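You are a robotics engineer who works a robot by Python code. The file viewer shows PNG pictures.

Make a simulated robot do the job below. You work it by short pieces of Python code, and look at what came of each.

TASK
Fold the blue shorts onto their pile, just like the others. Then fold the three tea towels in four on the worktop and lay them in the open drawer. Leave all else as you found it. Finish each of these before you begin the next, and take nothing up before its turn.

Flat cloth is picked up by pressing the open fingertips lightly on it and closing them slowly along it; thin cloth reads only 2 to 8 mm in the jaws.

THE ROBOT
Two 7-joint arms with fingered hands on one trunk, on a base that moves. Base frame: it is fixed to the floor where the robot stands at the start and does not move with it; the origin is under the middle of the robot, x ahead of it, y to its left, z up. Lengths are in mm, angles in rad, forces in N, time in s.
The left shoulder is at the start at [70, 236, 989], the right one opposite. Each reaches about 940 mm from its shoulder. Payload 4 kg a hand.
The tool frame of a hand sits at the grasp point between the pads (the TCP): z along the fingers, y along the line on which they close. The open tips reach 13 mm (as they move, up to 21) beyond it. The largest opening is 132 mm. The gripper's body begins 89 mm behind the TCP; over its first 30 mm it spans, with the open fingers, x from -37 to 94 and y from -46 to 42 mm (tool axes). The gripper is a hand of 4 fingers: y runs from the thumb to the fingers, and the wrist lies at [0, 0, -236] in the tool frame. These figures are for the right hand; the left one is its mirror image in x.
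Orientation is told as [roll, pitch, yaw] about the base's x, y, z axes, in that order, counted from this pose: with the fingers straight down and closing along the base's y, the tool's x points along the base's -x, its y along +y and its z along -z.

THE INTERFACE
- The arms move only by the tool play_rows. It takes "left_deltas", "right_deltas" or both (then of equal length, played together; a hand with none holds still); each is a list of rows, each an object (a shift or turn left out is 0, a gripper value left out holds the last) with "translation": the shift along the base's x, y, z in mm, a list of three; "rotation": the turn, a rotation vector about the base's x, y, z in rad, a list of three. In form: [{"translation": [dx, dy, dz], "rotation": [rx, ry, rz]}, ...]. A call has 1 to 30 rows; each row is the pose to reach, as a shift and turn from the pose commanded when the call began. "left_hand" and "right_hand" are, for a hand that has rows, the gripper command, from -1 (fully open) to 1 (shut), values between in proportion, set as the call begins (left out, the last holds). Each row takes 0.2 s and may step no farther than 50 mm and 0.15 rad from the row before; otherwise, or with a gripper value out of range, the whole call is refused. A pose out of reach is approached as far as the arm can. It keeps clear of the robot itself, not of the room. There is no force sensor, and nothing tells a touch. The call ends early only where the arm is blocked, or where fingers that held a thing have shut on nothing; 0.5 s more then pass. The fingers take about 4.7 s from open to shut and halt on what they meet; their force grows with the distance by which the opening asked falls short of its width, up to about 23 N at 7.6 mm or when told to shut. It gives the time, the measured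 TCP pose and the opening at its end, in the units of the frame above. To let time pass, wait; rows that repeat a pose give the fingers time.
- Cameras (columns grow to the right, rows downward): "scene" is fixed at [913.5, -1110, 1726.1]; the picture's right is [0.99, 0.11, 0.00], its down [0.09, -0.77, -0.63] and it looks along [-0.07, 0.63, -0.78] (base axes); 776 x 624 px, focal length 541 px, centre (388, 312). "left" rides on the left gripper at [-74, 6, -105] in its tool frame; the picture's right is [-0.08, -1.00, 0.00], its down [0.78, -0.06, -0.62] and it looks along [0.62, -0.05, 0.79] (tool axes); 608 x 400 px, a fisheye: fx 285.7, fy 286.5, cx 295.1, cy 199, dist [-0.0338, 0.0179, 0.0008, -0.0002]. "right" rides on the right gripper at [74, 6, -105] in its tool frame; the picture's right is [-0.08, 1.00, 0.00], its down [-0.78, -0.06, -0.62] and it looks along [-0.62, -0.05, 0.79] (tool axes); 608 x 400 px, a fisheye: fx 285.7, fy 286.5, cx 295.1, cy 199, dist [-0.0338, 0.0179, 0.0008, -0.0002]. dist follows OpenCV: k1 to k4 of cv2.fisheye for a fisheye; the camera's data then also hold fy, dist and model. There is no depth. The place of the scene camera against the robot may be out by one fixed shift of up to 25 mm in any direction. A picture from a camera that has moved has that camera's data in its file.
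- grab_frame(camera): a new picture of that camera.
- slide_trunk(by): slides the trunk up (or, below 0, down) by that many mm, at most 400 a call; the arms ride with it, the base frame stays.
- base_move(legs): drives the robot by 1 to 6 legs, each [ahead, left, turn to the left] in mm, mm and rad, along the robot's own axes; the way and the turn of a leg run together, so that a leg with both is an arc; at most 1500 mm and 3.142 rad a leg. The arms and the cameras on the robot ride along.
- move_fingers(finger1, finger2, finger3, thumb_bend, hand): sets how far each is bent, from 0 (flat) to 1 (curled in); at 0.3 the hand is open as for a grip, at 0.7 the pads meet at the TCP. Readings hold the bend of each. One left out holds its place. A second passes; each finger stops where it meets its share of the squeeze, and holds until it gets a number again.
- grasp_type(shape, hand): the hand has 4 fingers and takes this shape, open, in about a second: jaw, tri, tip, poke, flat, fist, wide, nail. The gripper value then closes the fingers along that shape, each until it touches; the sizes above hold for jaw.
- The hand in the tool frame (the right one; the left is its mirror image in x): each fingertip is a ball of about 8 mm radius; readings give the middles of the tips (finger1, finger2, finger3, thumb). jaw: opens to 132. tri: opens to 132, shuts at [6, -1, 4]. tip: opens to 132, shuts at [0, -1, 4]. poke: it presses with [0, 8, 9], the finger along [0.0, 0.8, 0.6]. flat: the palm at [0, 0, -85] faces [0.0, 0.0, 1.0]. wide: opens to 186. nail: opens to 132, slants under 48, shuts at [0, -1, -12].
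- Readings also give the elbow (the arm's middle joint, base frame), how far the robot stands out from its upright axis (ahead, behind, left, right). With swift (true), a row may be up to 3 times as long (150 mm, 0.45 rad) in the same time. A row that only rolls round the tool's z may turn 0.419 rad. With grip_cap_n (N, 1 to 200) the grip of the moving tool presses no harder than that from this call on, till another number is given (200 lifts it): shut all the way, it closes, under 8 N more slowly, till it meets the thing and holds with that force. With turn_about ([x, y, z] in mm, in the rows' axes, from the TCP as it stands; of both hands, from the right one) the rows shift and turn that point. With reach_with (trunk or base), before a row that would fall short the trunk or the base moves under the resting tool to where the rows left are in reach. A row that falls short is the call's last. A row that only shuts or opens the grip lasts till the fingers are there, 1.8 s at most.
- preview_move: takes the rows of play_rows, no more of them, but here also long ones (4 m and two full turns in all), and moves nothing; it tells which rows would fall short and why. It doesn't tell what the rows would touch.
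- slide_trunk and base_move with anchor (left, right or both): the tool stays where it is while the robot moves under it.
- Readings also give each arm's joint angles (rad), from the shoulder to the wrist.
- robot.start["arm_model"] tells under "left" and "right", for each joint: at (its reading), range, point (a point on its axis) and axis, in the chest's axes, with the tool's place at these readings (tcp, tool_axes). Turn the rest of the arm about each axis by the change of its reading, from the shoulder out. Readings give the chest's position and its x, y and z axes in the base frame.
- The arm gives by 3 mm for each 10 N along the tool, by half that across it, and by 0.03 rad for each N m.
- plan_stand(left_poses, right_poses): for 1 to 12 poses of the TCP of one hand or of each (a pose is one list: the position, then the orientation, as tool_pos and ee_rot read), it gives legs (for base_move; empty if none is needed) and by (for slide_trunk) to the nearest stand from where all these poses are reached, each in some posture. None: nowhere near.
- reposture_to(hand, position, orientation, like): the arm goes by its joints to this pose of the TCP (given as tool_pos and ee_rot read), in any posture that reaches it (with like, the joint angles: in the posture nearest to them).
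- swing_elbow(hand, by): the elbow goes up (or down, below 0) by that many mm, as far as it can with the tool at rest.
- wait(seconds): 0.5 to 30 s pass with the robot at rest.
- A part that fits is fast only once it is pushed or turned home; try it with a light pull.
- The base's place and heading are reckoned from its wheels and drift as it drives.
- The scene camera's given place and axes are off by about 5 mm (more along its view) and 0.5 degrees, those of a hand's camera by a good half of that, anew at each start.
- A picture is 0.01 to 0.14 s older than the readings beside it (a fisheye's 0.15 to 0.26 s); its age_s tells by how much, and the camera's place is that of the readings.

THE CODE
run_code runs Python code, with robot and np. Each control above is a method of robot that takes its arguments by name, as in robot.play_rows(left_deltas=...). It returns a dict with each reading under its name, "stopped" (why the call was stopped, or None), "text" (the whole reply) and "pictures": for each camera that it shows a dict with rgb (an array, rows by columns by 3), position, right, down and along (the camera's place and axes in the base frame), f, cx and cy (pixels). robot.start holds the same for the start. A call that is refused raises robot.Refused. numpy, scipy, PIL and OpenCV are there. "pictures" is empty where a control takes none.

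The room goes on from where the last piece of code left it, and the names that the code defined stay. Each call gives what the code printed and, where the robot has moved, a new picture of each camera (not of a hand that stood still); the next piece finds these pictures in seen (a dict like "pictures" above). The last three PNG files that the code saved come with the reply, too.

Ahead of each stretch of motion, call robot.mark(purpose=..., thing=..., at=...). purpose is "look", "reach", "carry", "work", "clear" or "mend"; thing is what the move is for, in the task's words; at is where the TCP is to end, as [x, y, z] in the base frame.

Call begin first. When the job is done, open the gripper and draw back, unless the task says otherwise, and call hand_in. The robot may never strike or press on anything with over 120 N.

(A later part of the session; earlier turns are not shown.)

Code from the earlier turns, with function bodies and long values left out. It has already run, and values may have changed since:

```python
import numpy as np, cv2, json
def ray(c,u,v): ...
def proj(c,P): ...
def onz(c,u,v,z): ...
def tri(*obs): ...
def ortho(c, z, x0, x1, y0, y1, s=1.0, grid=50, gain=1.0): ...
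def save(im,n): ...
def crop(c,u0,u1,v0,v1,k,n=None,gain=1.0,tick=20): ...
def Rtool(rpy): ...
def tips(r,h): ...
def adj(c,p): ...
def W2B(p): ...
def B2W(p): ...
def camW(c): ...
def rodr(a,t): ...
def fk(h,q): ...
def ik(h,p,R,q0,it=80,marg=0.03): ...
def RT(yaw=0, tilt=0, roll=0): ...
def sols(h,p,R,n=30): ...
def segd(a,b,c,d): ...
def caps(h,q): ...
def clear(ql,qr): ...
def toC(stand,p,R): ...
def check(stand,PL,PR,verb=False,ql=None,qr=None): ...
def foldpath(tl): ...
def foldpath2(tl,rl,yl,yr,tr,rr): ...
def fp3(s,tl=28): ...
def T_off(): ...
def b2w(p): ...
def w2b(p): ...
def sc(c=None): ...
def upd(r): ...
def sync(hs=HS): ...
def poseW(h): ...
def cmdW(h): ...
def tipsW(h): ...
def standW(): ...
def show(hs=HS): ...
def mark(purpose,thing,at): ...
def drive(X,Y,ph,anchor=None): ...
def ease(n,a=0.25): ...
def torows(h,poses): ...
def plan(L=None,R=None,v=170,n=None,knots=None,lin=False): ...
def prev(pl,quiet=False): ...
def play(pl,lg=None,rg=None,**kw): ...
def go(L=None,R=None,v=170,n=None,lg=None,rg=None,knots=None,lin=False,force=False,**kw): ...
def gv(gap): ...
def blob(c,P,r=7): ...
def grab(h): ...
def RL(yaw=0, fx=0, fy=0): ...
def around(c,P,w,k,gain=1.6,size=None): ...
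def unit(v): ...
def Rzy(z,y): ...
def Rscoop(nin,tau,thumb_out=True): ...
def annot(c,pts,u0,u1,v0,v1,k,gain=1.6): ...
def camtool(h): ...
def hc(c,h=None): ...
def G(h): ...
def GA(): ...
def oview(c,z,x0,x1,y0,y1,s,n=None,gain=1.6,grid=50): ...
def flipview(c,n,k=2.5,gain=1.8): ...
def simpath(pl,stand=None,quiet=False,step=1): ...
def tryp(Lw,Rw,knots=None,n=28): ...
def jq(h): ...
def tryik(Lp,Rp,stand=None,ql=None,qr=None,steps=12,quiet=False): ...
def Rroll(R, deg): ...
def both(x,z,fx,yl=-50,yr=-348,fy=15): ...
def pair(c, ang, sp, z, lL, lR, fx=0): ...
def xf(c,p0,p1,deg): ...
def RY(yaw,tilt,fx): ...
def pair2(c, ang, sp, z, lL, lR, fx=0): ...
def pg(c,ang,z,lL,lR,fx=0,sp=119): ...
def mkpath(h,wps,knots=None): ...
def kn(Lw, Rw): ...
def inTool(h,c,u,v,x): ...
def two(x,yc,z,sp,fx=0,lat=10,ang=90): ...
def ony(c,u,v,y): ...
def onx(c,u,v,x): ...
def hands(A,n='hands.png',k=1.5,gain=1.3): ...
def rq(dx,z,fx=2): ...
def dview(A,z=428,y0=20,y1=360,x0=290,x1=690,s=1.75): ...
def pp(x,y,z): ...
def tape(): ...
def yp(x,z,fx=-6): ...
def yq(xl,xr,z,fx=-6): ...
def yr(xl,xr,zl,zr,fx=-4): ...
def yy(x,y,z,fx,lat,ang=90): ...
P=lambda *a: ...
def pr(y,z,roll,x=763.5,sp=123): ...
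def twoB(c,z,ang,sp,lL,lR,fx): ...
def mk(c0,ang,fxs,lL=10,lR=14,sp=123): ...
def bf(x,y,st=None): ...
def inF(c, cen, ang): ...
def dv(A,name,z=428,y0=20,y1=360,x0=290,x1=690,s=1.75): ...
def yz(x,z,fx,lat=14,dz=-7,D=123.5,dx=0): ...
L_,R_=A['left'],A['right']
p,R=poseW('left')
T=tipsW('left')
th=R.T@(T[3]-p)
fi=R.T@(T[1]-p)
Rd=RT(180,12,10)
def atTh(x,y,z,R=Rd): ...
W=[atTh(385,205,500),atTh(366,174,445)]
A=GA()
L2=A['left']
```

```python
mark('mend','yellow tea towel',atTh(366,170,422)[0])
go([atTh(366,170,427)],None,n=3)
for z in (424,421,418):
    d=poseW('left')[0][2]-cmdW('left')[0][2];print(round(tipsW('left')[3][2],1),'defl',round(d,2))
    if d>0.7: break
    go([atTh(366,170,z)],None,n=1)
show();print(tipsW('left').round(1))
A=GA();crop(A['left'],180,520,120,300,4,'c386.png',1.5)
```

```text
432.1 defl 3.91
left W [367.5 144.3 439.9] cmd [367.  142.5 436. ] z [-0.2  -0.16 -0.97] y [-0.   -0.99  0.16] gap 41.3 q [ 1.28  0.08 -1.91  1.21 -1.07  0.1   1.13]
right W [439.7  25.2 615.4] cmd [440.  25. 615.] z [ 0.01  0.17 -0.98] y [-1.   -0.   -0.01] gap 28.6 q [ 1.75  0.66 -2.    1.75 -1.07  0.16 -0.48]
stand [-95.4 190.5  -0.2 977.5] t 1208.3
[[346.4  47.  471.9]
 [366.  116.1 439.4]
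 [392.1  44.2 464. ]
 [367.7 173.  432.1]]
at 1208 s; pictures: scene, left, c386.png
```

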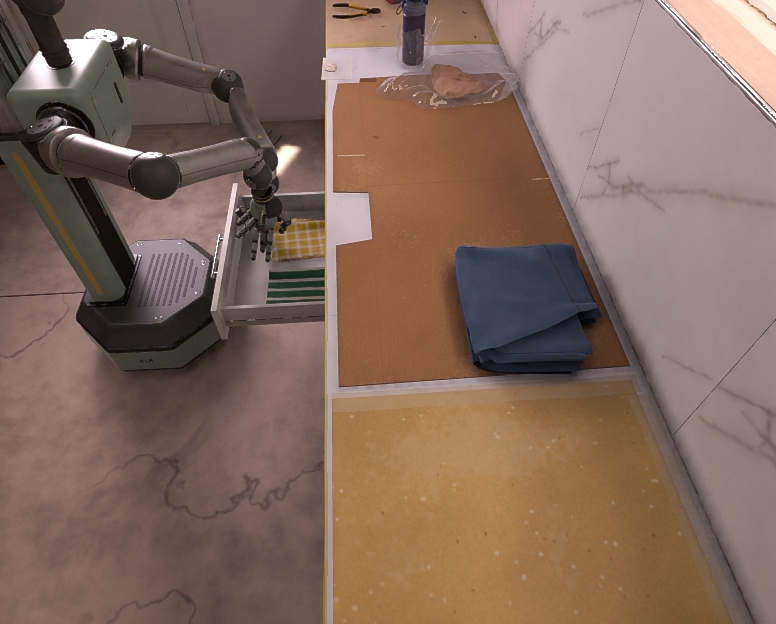

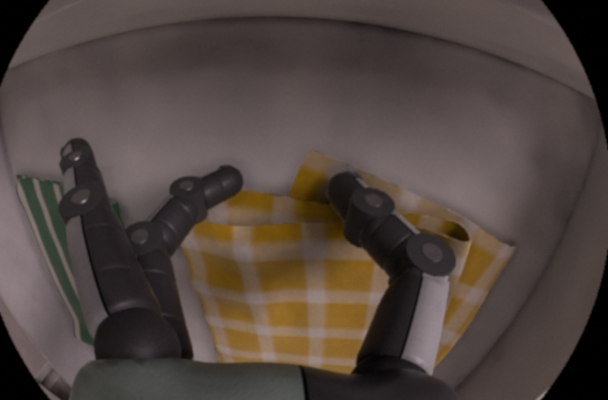

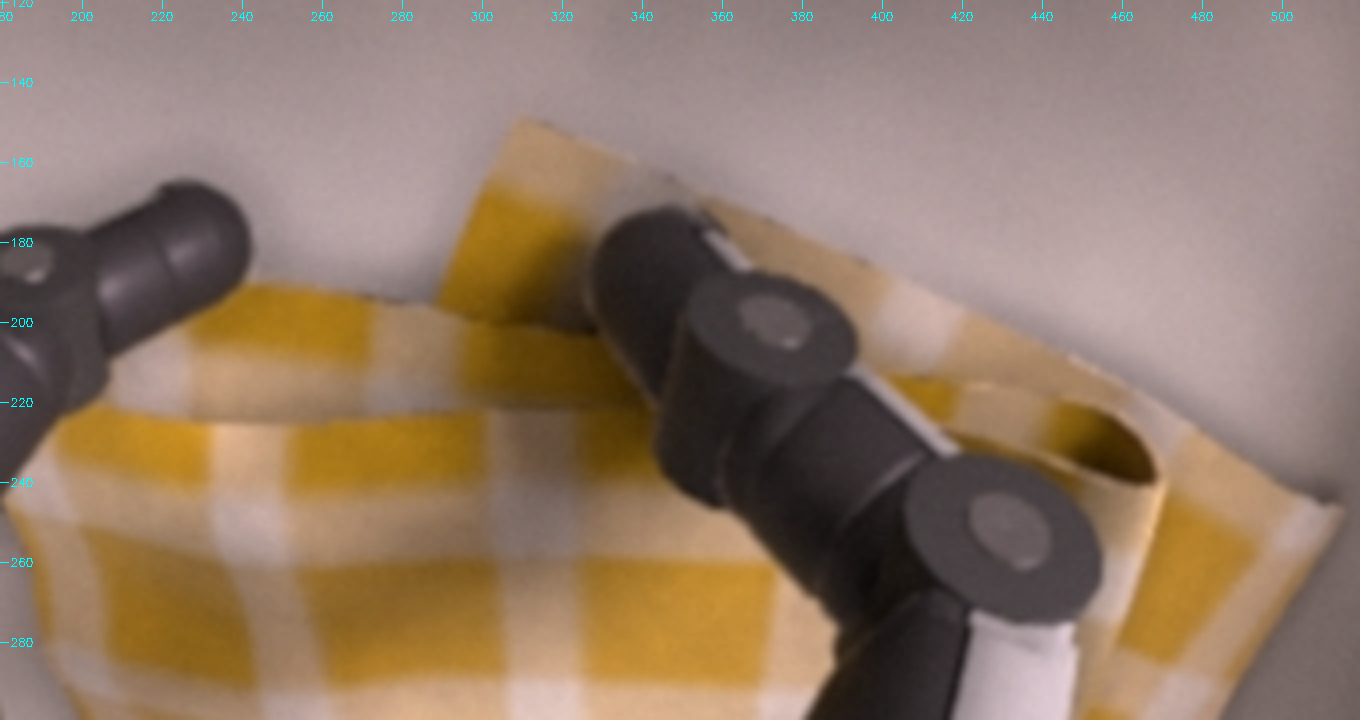

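```python
mark('mend','yellow tea towel',atTh(375,133,430.6)[0])
po=[atTh(366.5,170,430.6)]+[atTh(366.5+8.5*f,170-37*f,430.6) for f in np.linspace(0,1,9)[1:]]
play({'left':po})
show();print(tipsW('left').round(1))
A=GA();hands(A,'h387.png');im=oview(A['left'],424,320,480,40,310,4.5,'o387.png',1.5,20)
```

```text
left W [376.8 106.5 440.6] cmd [376.  105.5 439.6] z [-0.21 -0.16 -0.96] y [-0.   -0.99  0.17] gap 40.5 q [ 1.3  -0.04 -1.94  1.09 -1.06  0.18  1.15]
right W [440.   24.7 615. ] cmd [440.  25. 615.] z [ 0.    0.18 -0.98] y [-1. -0. -0.] gap 28.6 q [ 1.76  0.66 -2.    1.76 -1.08  0.16 -0.47]
stand [-95.4 190.4  -0.2 972.6] t 1210.4
[[355.8   9.3 472.9]
 [375.4  78.2 440.2]
 [401.6   6.5 464.8]
 [375.3 134.9 431.2]]
at 1211 s; pictures: scene, left, h387.png, o387.png
```

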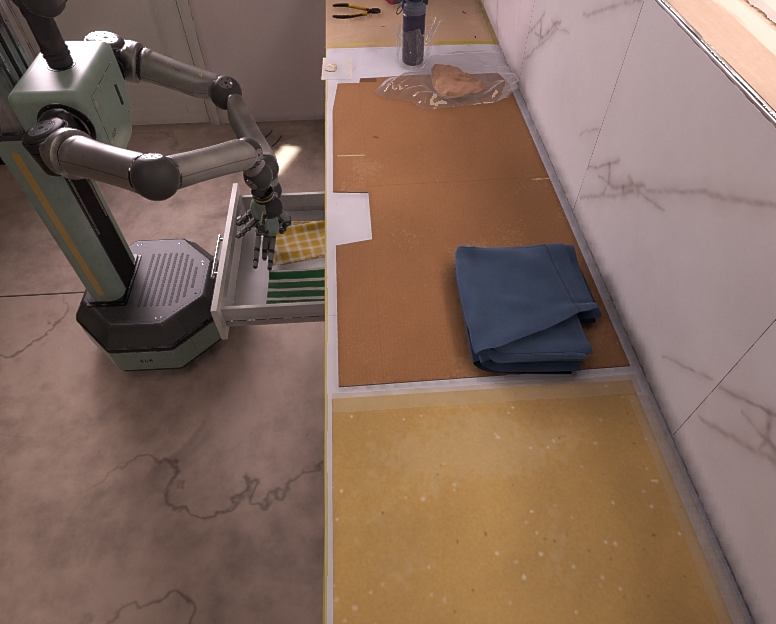

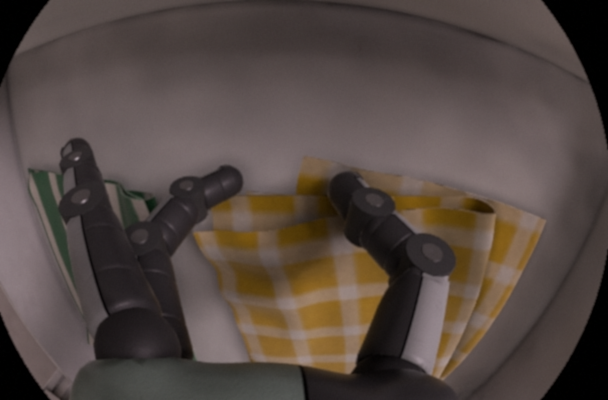

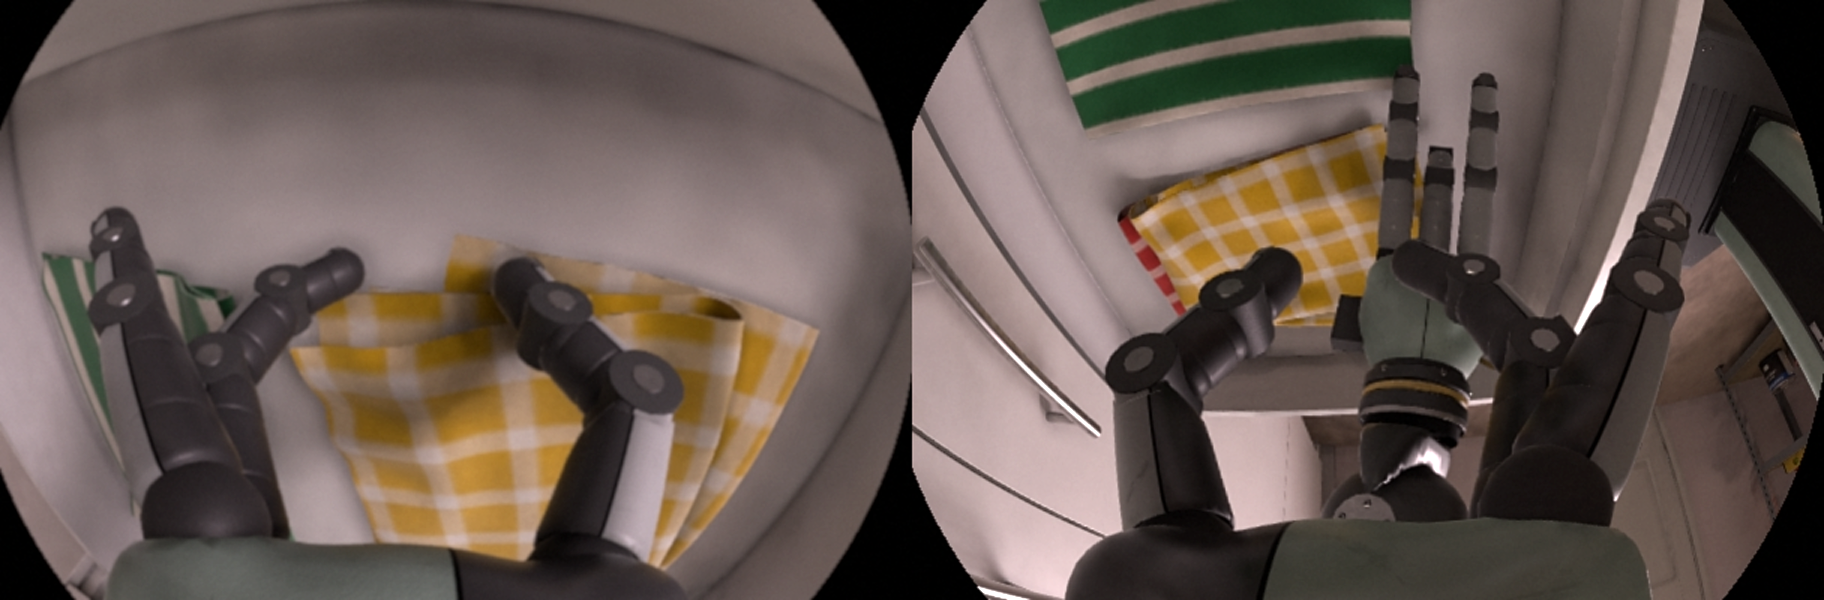

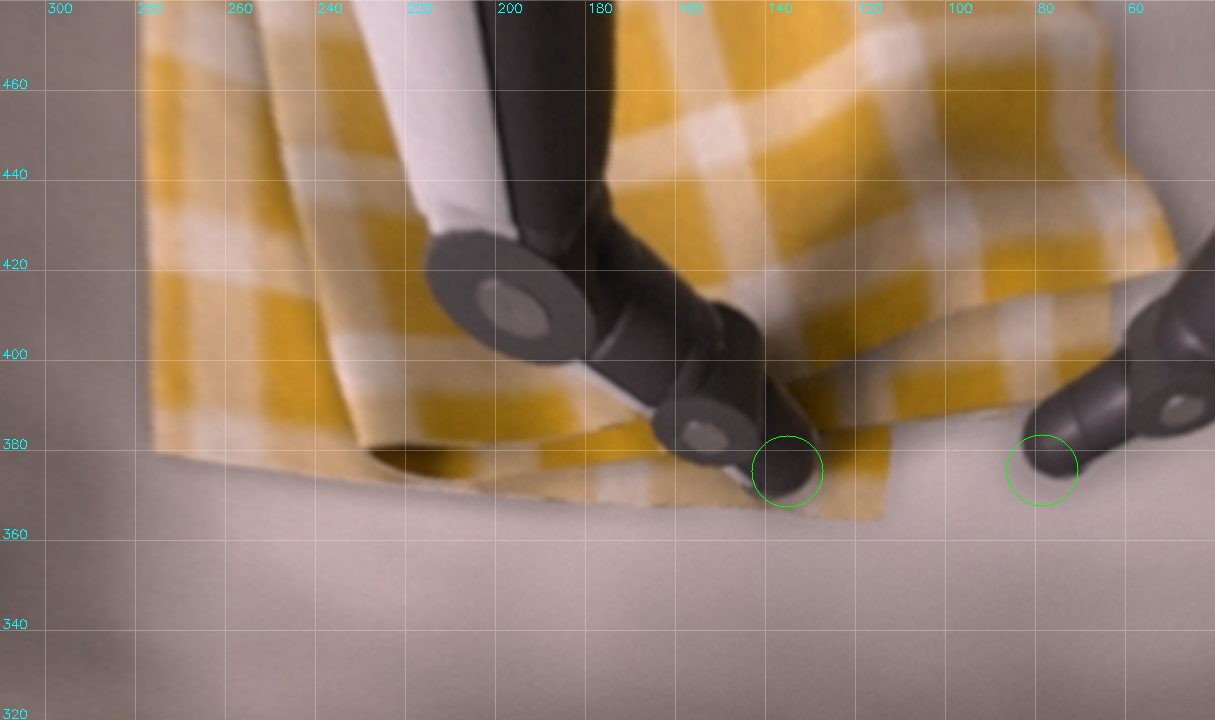

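```python
L3=A['left']
Rp_=RT(180,12,5)
W=[atTh(374,136,452),(P(388,165,482),RT(180,12,8)),(P(392,203,480),Rp_)]
mark('mend','yellow tea towel',P(392,203,480))
go(W,None,n=7)
show();print(tipsW('left').round(1))
A=GA();hands(A,'h388.png');crop(A['left'],100,460,80,300,4,'c388.png',1.5);dv(A,'o388.png',435,20,360,290,690,1.75)
```

```text
left W [391.7 203.2 479. ] cmd [392. 203. 480.] z [-0.2  -0.09 -0.98] y [-0.   -1.    0.09] gap 40.8 q [ 1.4   0.17 -1.93  1.31 -1.15  0.16  1.15]
right W [440.2  24.7 614.6] cmd [440.  25. 615.] z [ 0.    0.17 -0.98] y [-1. -0. -0.] gap 28.6 q [ 1.76  0.66 -2.    1.76 -1.08  0.16 -0.47]
stand [-95.4 190.4  -0.2 973.7] t 1212.3
[[370.9 103.7 503.3]
 [390.3 175.1 476.3]
 [416.6 101.6 495.2]
 [390.1 232.3 471.9]]
at 1212 s; pictures: scene, left, h388.png, c388.png, o388.png
```

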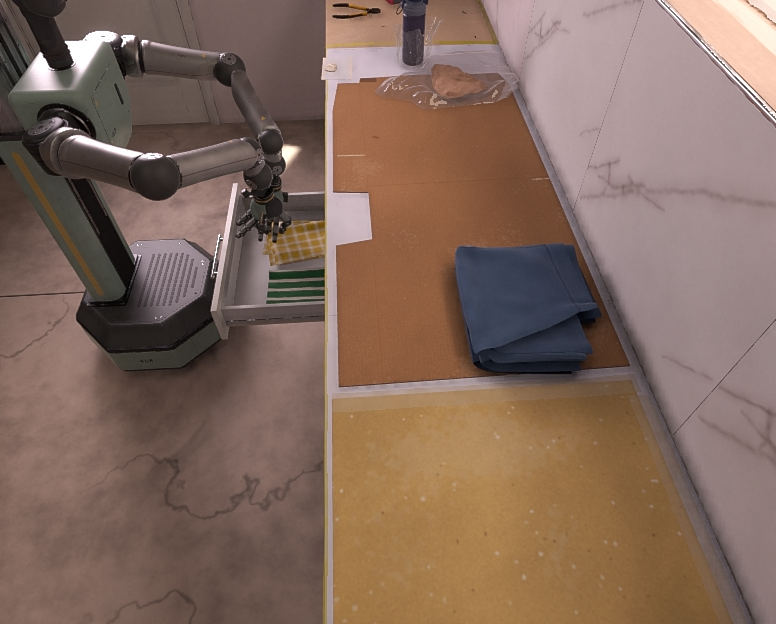

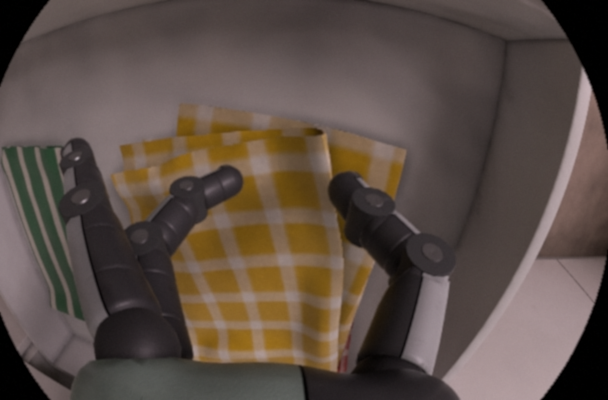

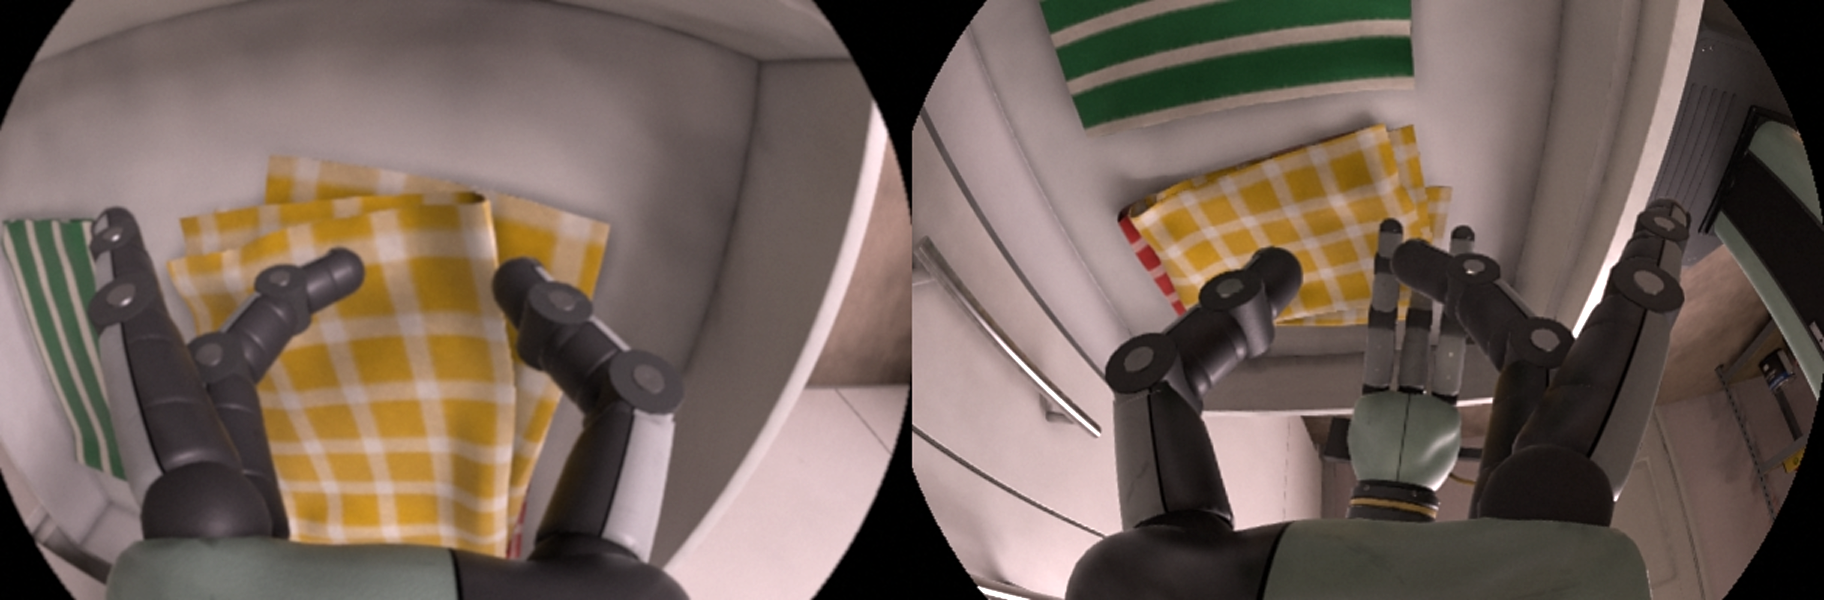

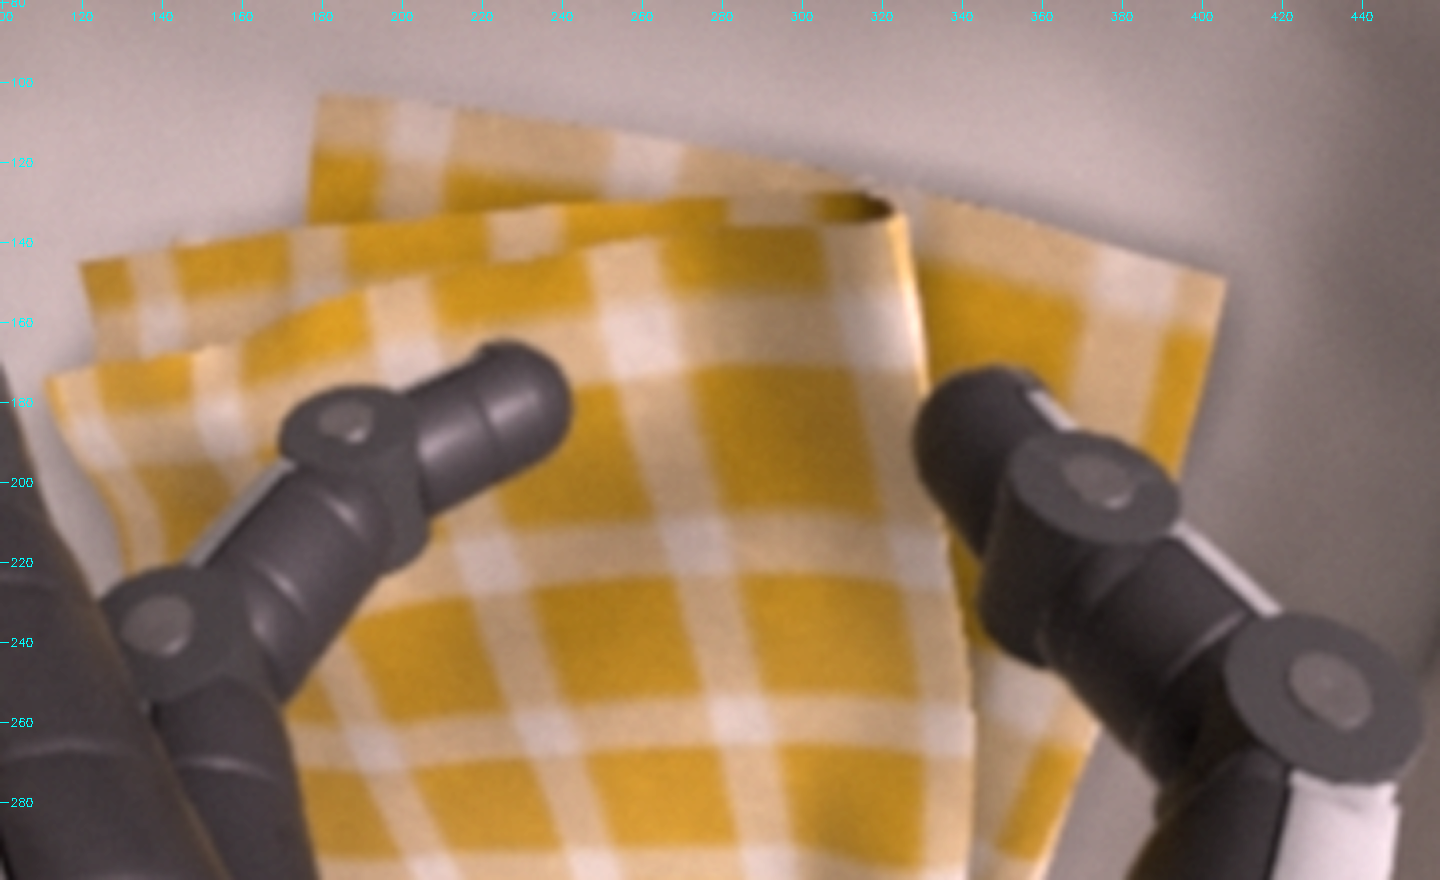

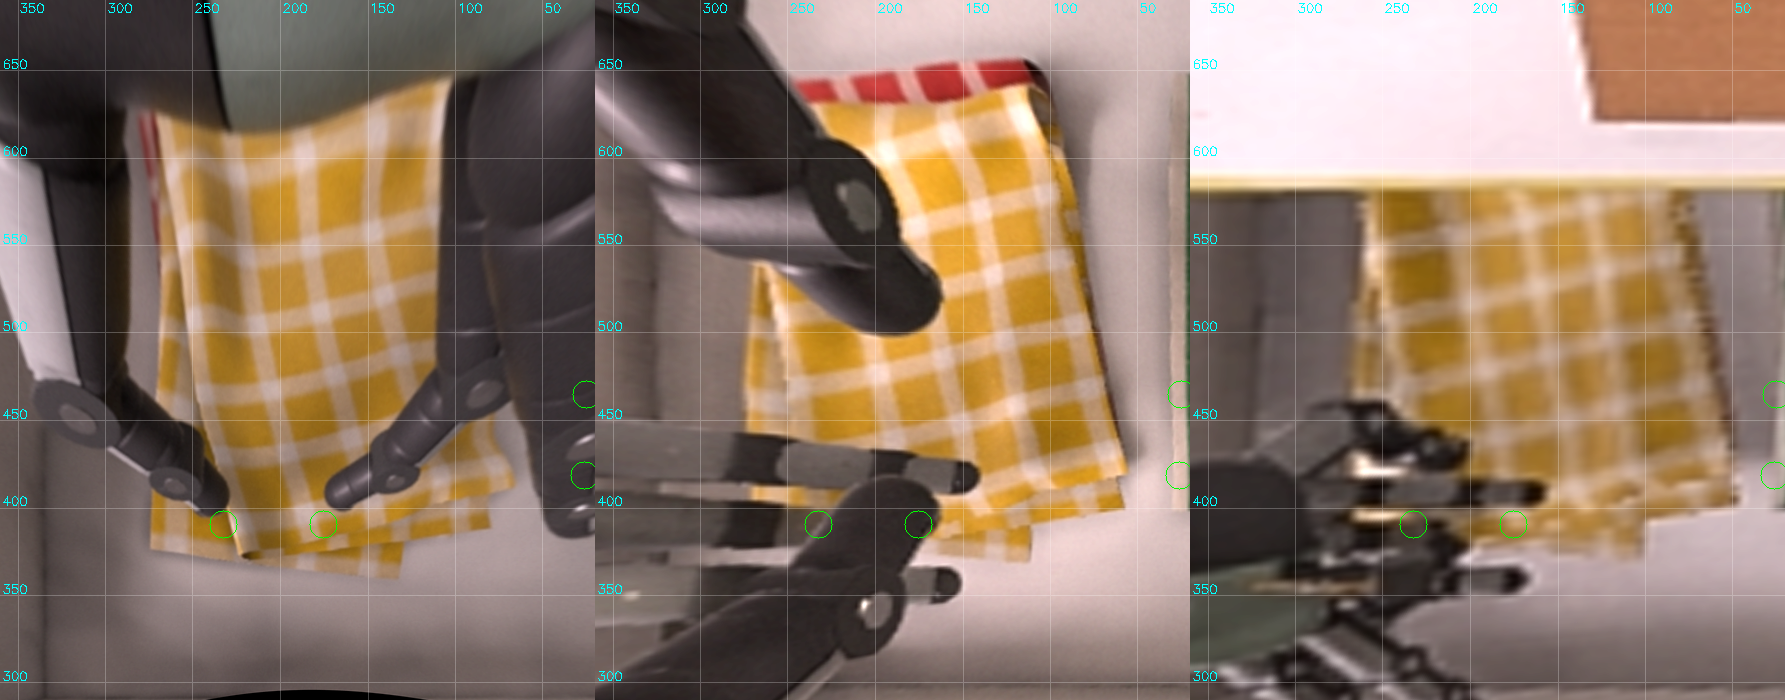

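```python
L4=A['left']
crop(L3,400,560,170,290,7,'c389.png',1.5)
print('inT',tri((L3,304,157),(L4,180,103)))
print('tubeT',tri((L3,546,221),(L4,406,149)))
print('tubeF',tri((L3,495,212),(L4,324.5,134)))
print('inF',tri((L4,119.5,145.5),(A['right'],334,83)))
print('outF',tri((L3,194.5,232.5),(L4,111,174)),tri((L4,111,174),(A['right'],315,83)))
for z in (430,436,442): print(z,onz(L4,324.5,134,z).round(1),onz(L4,330,170,z).round(1),onz(L4,260,163,z).round(1))
```

```text
inT (array([367.6, 114.5, 402.6]), [4.3, 4.3])
tubeT (array([380.4, 278.7, 421.8]), [0.9, 0.9])
tubeF (array([375.2, 223.1, 432.2]), [1.0, 1.0])
inF (array([395.6,  65.8, 417.2]), [1.4, 1.4])
outF (array([421.1,  50.1, 420.2]), [3.0, 3.0]) (array([417. ,  60.1, 427. ]), [1.8, 1.8])
430 [374.7 223.5 430. ] [397.3 229.4 430. ] [397.1 185.  430. ]
436 [373.3 223.2 436. ] [395.2 228.9 436. ] [394.9 186.1 436. ]
442 [372.  222.9 442. ] [393.  228.4 442. ] [392.8 187.2 442. ]
at 1212 s; pictures: c389.png
```

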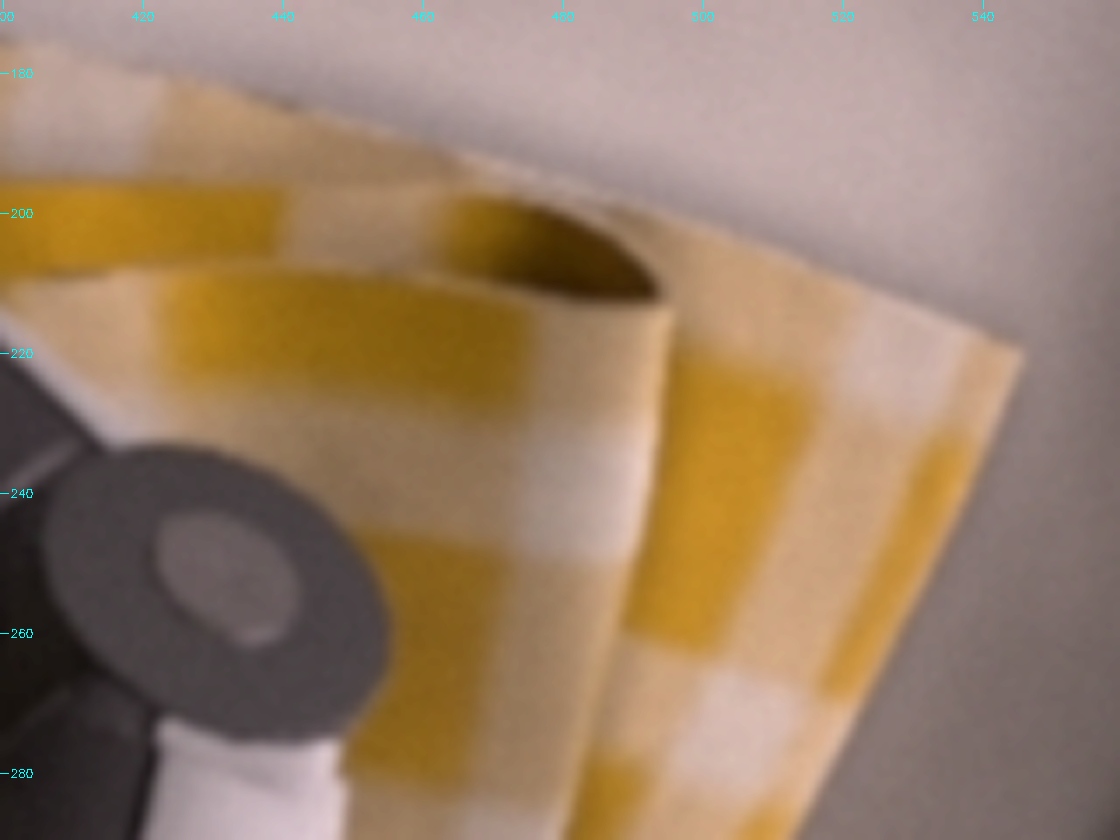

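```python
Rq=RT(180,12,-3)
def atFi(x,y,z,R=Rq): return (P(x,y,z)-R@fi,R)
mark('mend','yellow tea towel',atFi(388,187,438)[0])
go([(atFi(388,187,462)[0],RT(180,12,0)),atFi(388,187,440)],None,n=5)
show();print(tipsW('left').round(1))
A=GA();crop(A['left'],100,460,80,300,4,'c390.png',1.5)
```

```text
left W [390.2 214.7 446. ] cmd [389.4 214.5 446.6] z [-0.21  0.05 -0.98] y [ 0.   -1.   -0.05] gap 40.8 q [ 1.36  0.04 -2.01  1.14 -1.21  0.16  1.15]
right W [440.3  24.8 614.7] cmd [440.  25. 615.] z [ 0.    0.18 -0.98] y [-1. -0. -0.] gap 28.6 q [ 1.76  0.66 -2.    1.76 -1.08  0.16 -0.47]
stand [-95.4 190.4  -0.2 973.7] t 1213.6
[[369.7 112.7 456.3]
 [388.8 187.2 439.4]
 [415.4 111.9 447.7]
 [388.6 244.5 443. ]]
at 1214 s; pictures: scene, left, c390.png
```

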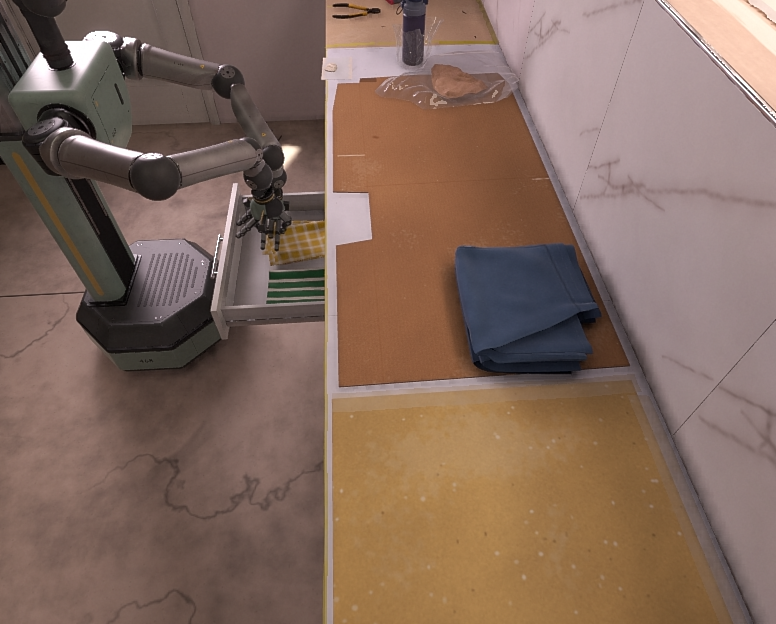

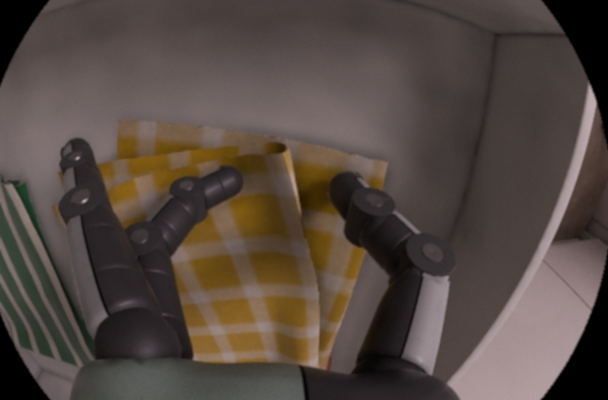

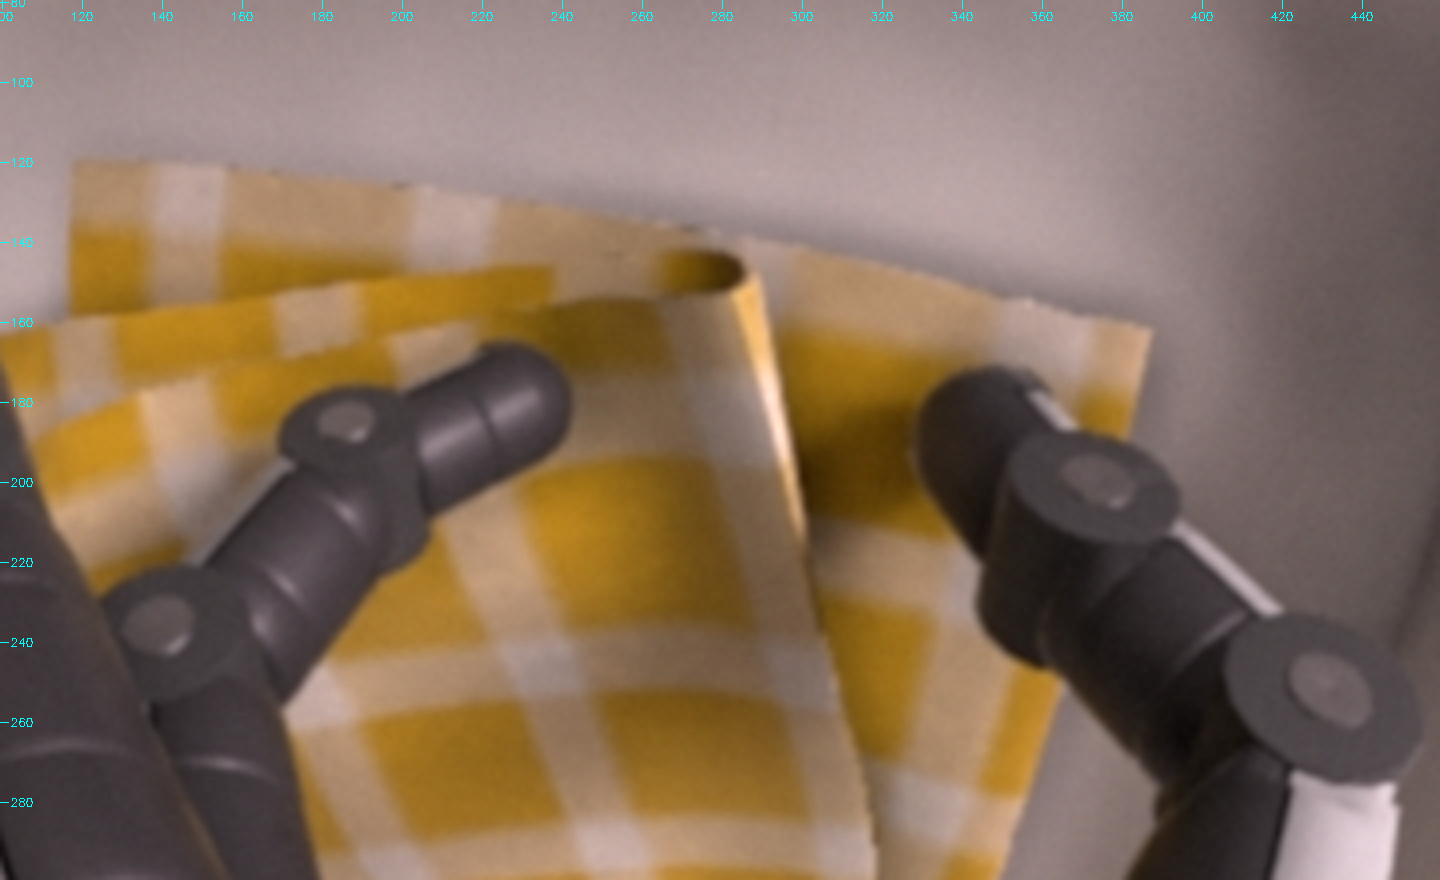

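```python
p0=atFi(388,187,436.3)[0]
play({'left':[(p0,Rq)]})
show()
po=[(p0+np.array([0,-15*f,-0.6*f]),Rq) for f in (0.1,0.28,0.46,0.64,0.82,1,1,1)]
play({'left':po},lg=gv(6))
show();print(tipsW('left').round(1))
A=GA();crop(A['left'],100,460,80,300,4,'c391.png',1.5)
```

```text
left W [389.9 215.1 442.1] cmd [389.4 214.5 442.9] z [-0.21  0.05 -0.98] y [-0.   -1.   -0.05] gap 40.8 q [ 1.36  0.04 -2.01  1.14 -1.21  0.15  1.14]
right W [440.3  24.7 614.7] cmd [440.  25. 615.] z [ 0.    0.18 -0.98] y [-1. -0. -0.] gap 28.6 q [ 1.76  0.66 -2.    1.76 -1.08  0.16 -0.47]
stand [-95.4 190.4  -0.2 973.7] t 1214.1
left W [389.7 199.2 441.9] cmd [389.4 199.5 442.3] z [-0.21  0.04 -0.98] y [ 0.   -1.   -0.04] gap 9.7 q [ 1.35  0.   -2.01  1.1  -1.21  0.16  1.14]
right W [440.2  24.6 614.7] cmd [440.  25. 615.] z [ 0.    0.18 -0.98] y [-1. -0. -0.] gap 28.6 q [ 1.76  0.66 -2.    1.76 -1.08  0.16 -0.47]
stand [-95.4 190.4  -0.2 973.7] t 1216.2
[[367.1 119.8 440.6]
 [388.9 193.3 439.6]
 [412.4 110.9 435.2]
 [389.3 210.3 440.8]]
at 1216 s; pictures: scene, left, c391.png
```

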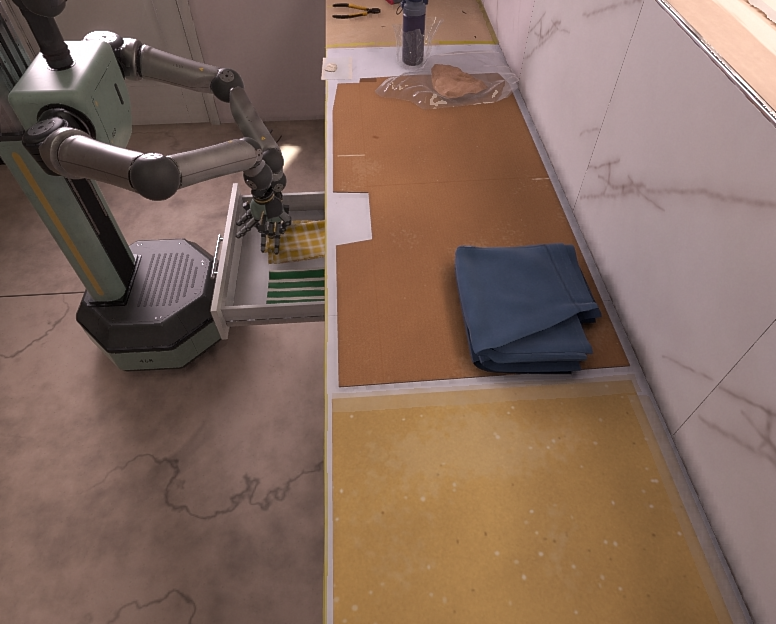

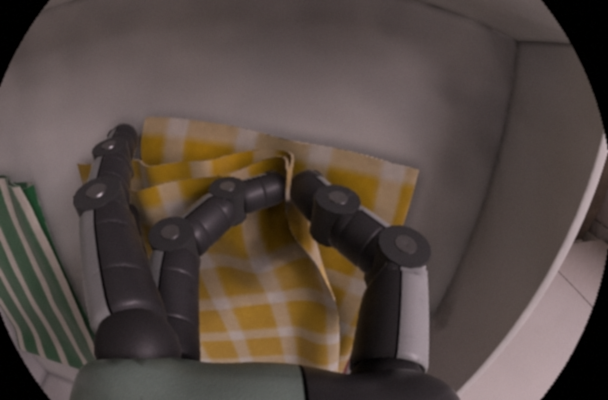

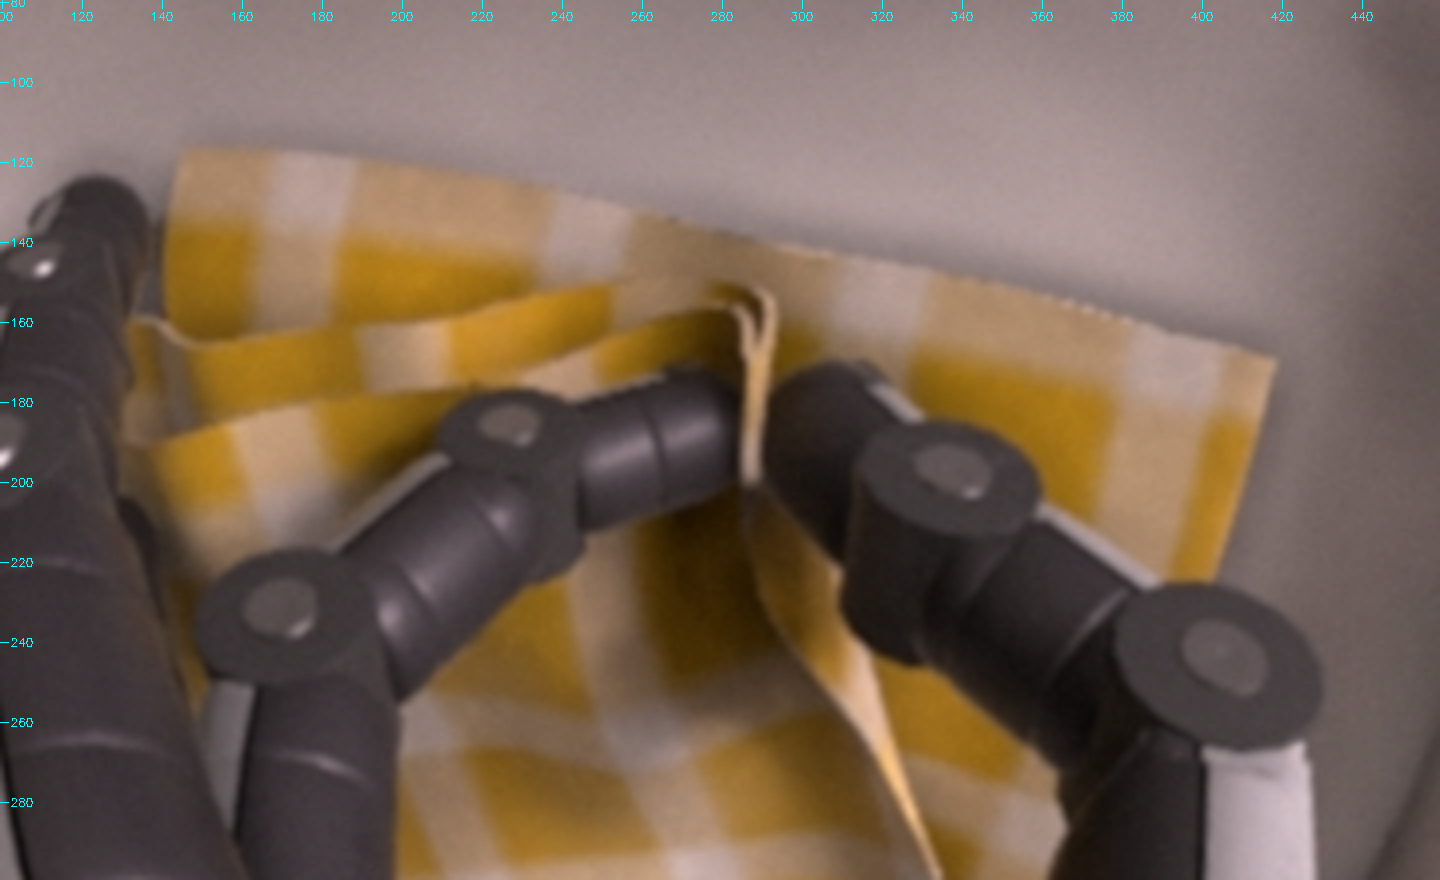

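```python
mark('mend','yellow tea towel',P(391,250,455))
W=[(P(389.5,201,453),RT(180,12,3)),(P(389.5,215,460),RT(177,12,7)),(P(390,237,460),RT(172,12,8)),(P(391,250,456),RT(169,12,8))]
go(W,None,n=12)
show();print(tipsW('left').round(1))
A=GA();hands(A,'h392.png');crop(A['left'],60,420,80,300,4,'c392.png',1.5);dv(A,'o392.png',430,20,360,290,690,1.75)
```

```text
left W [391.1 250.5 454.9] cmd [391. 250. 456.] z [-0.23 -0.09 -0.97] y [-0.19 -0.97  0.14] gap 3.0 q [ 1.4   0.25 -2.01  1.32 -1.08  0.2   0.9 ]
right W [440.3  24.9 614.8] cmd [440.  25. 615.] z [ 0.    0.17 -0.98] y [-1. -0. -0.] gap 28.6 q [ 1.76  0.66 -2.    1.76 -1.08  0.16 -0.47]
stand [-95.4 190.4  -0.2 973.7] t 1219.2
[[352.6 160.3 481.2]
 [388.2 240.8 450.8]
 [396.8 147.9 474.9]
 [392.4 259.6 450. ]]
at 1219 s; pictures: scene, left, h392.png, c392.png, o392.png
```

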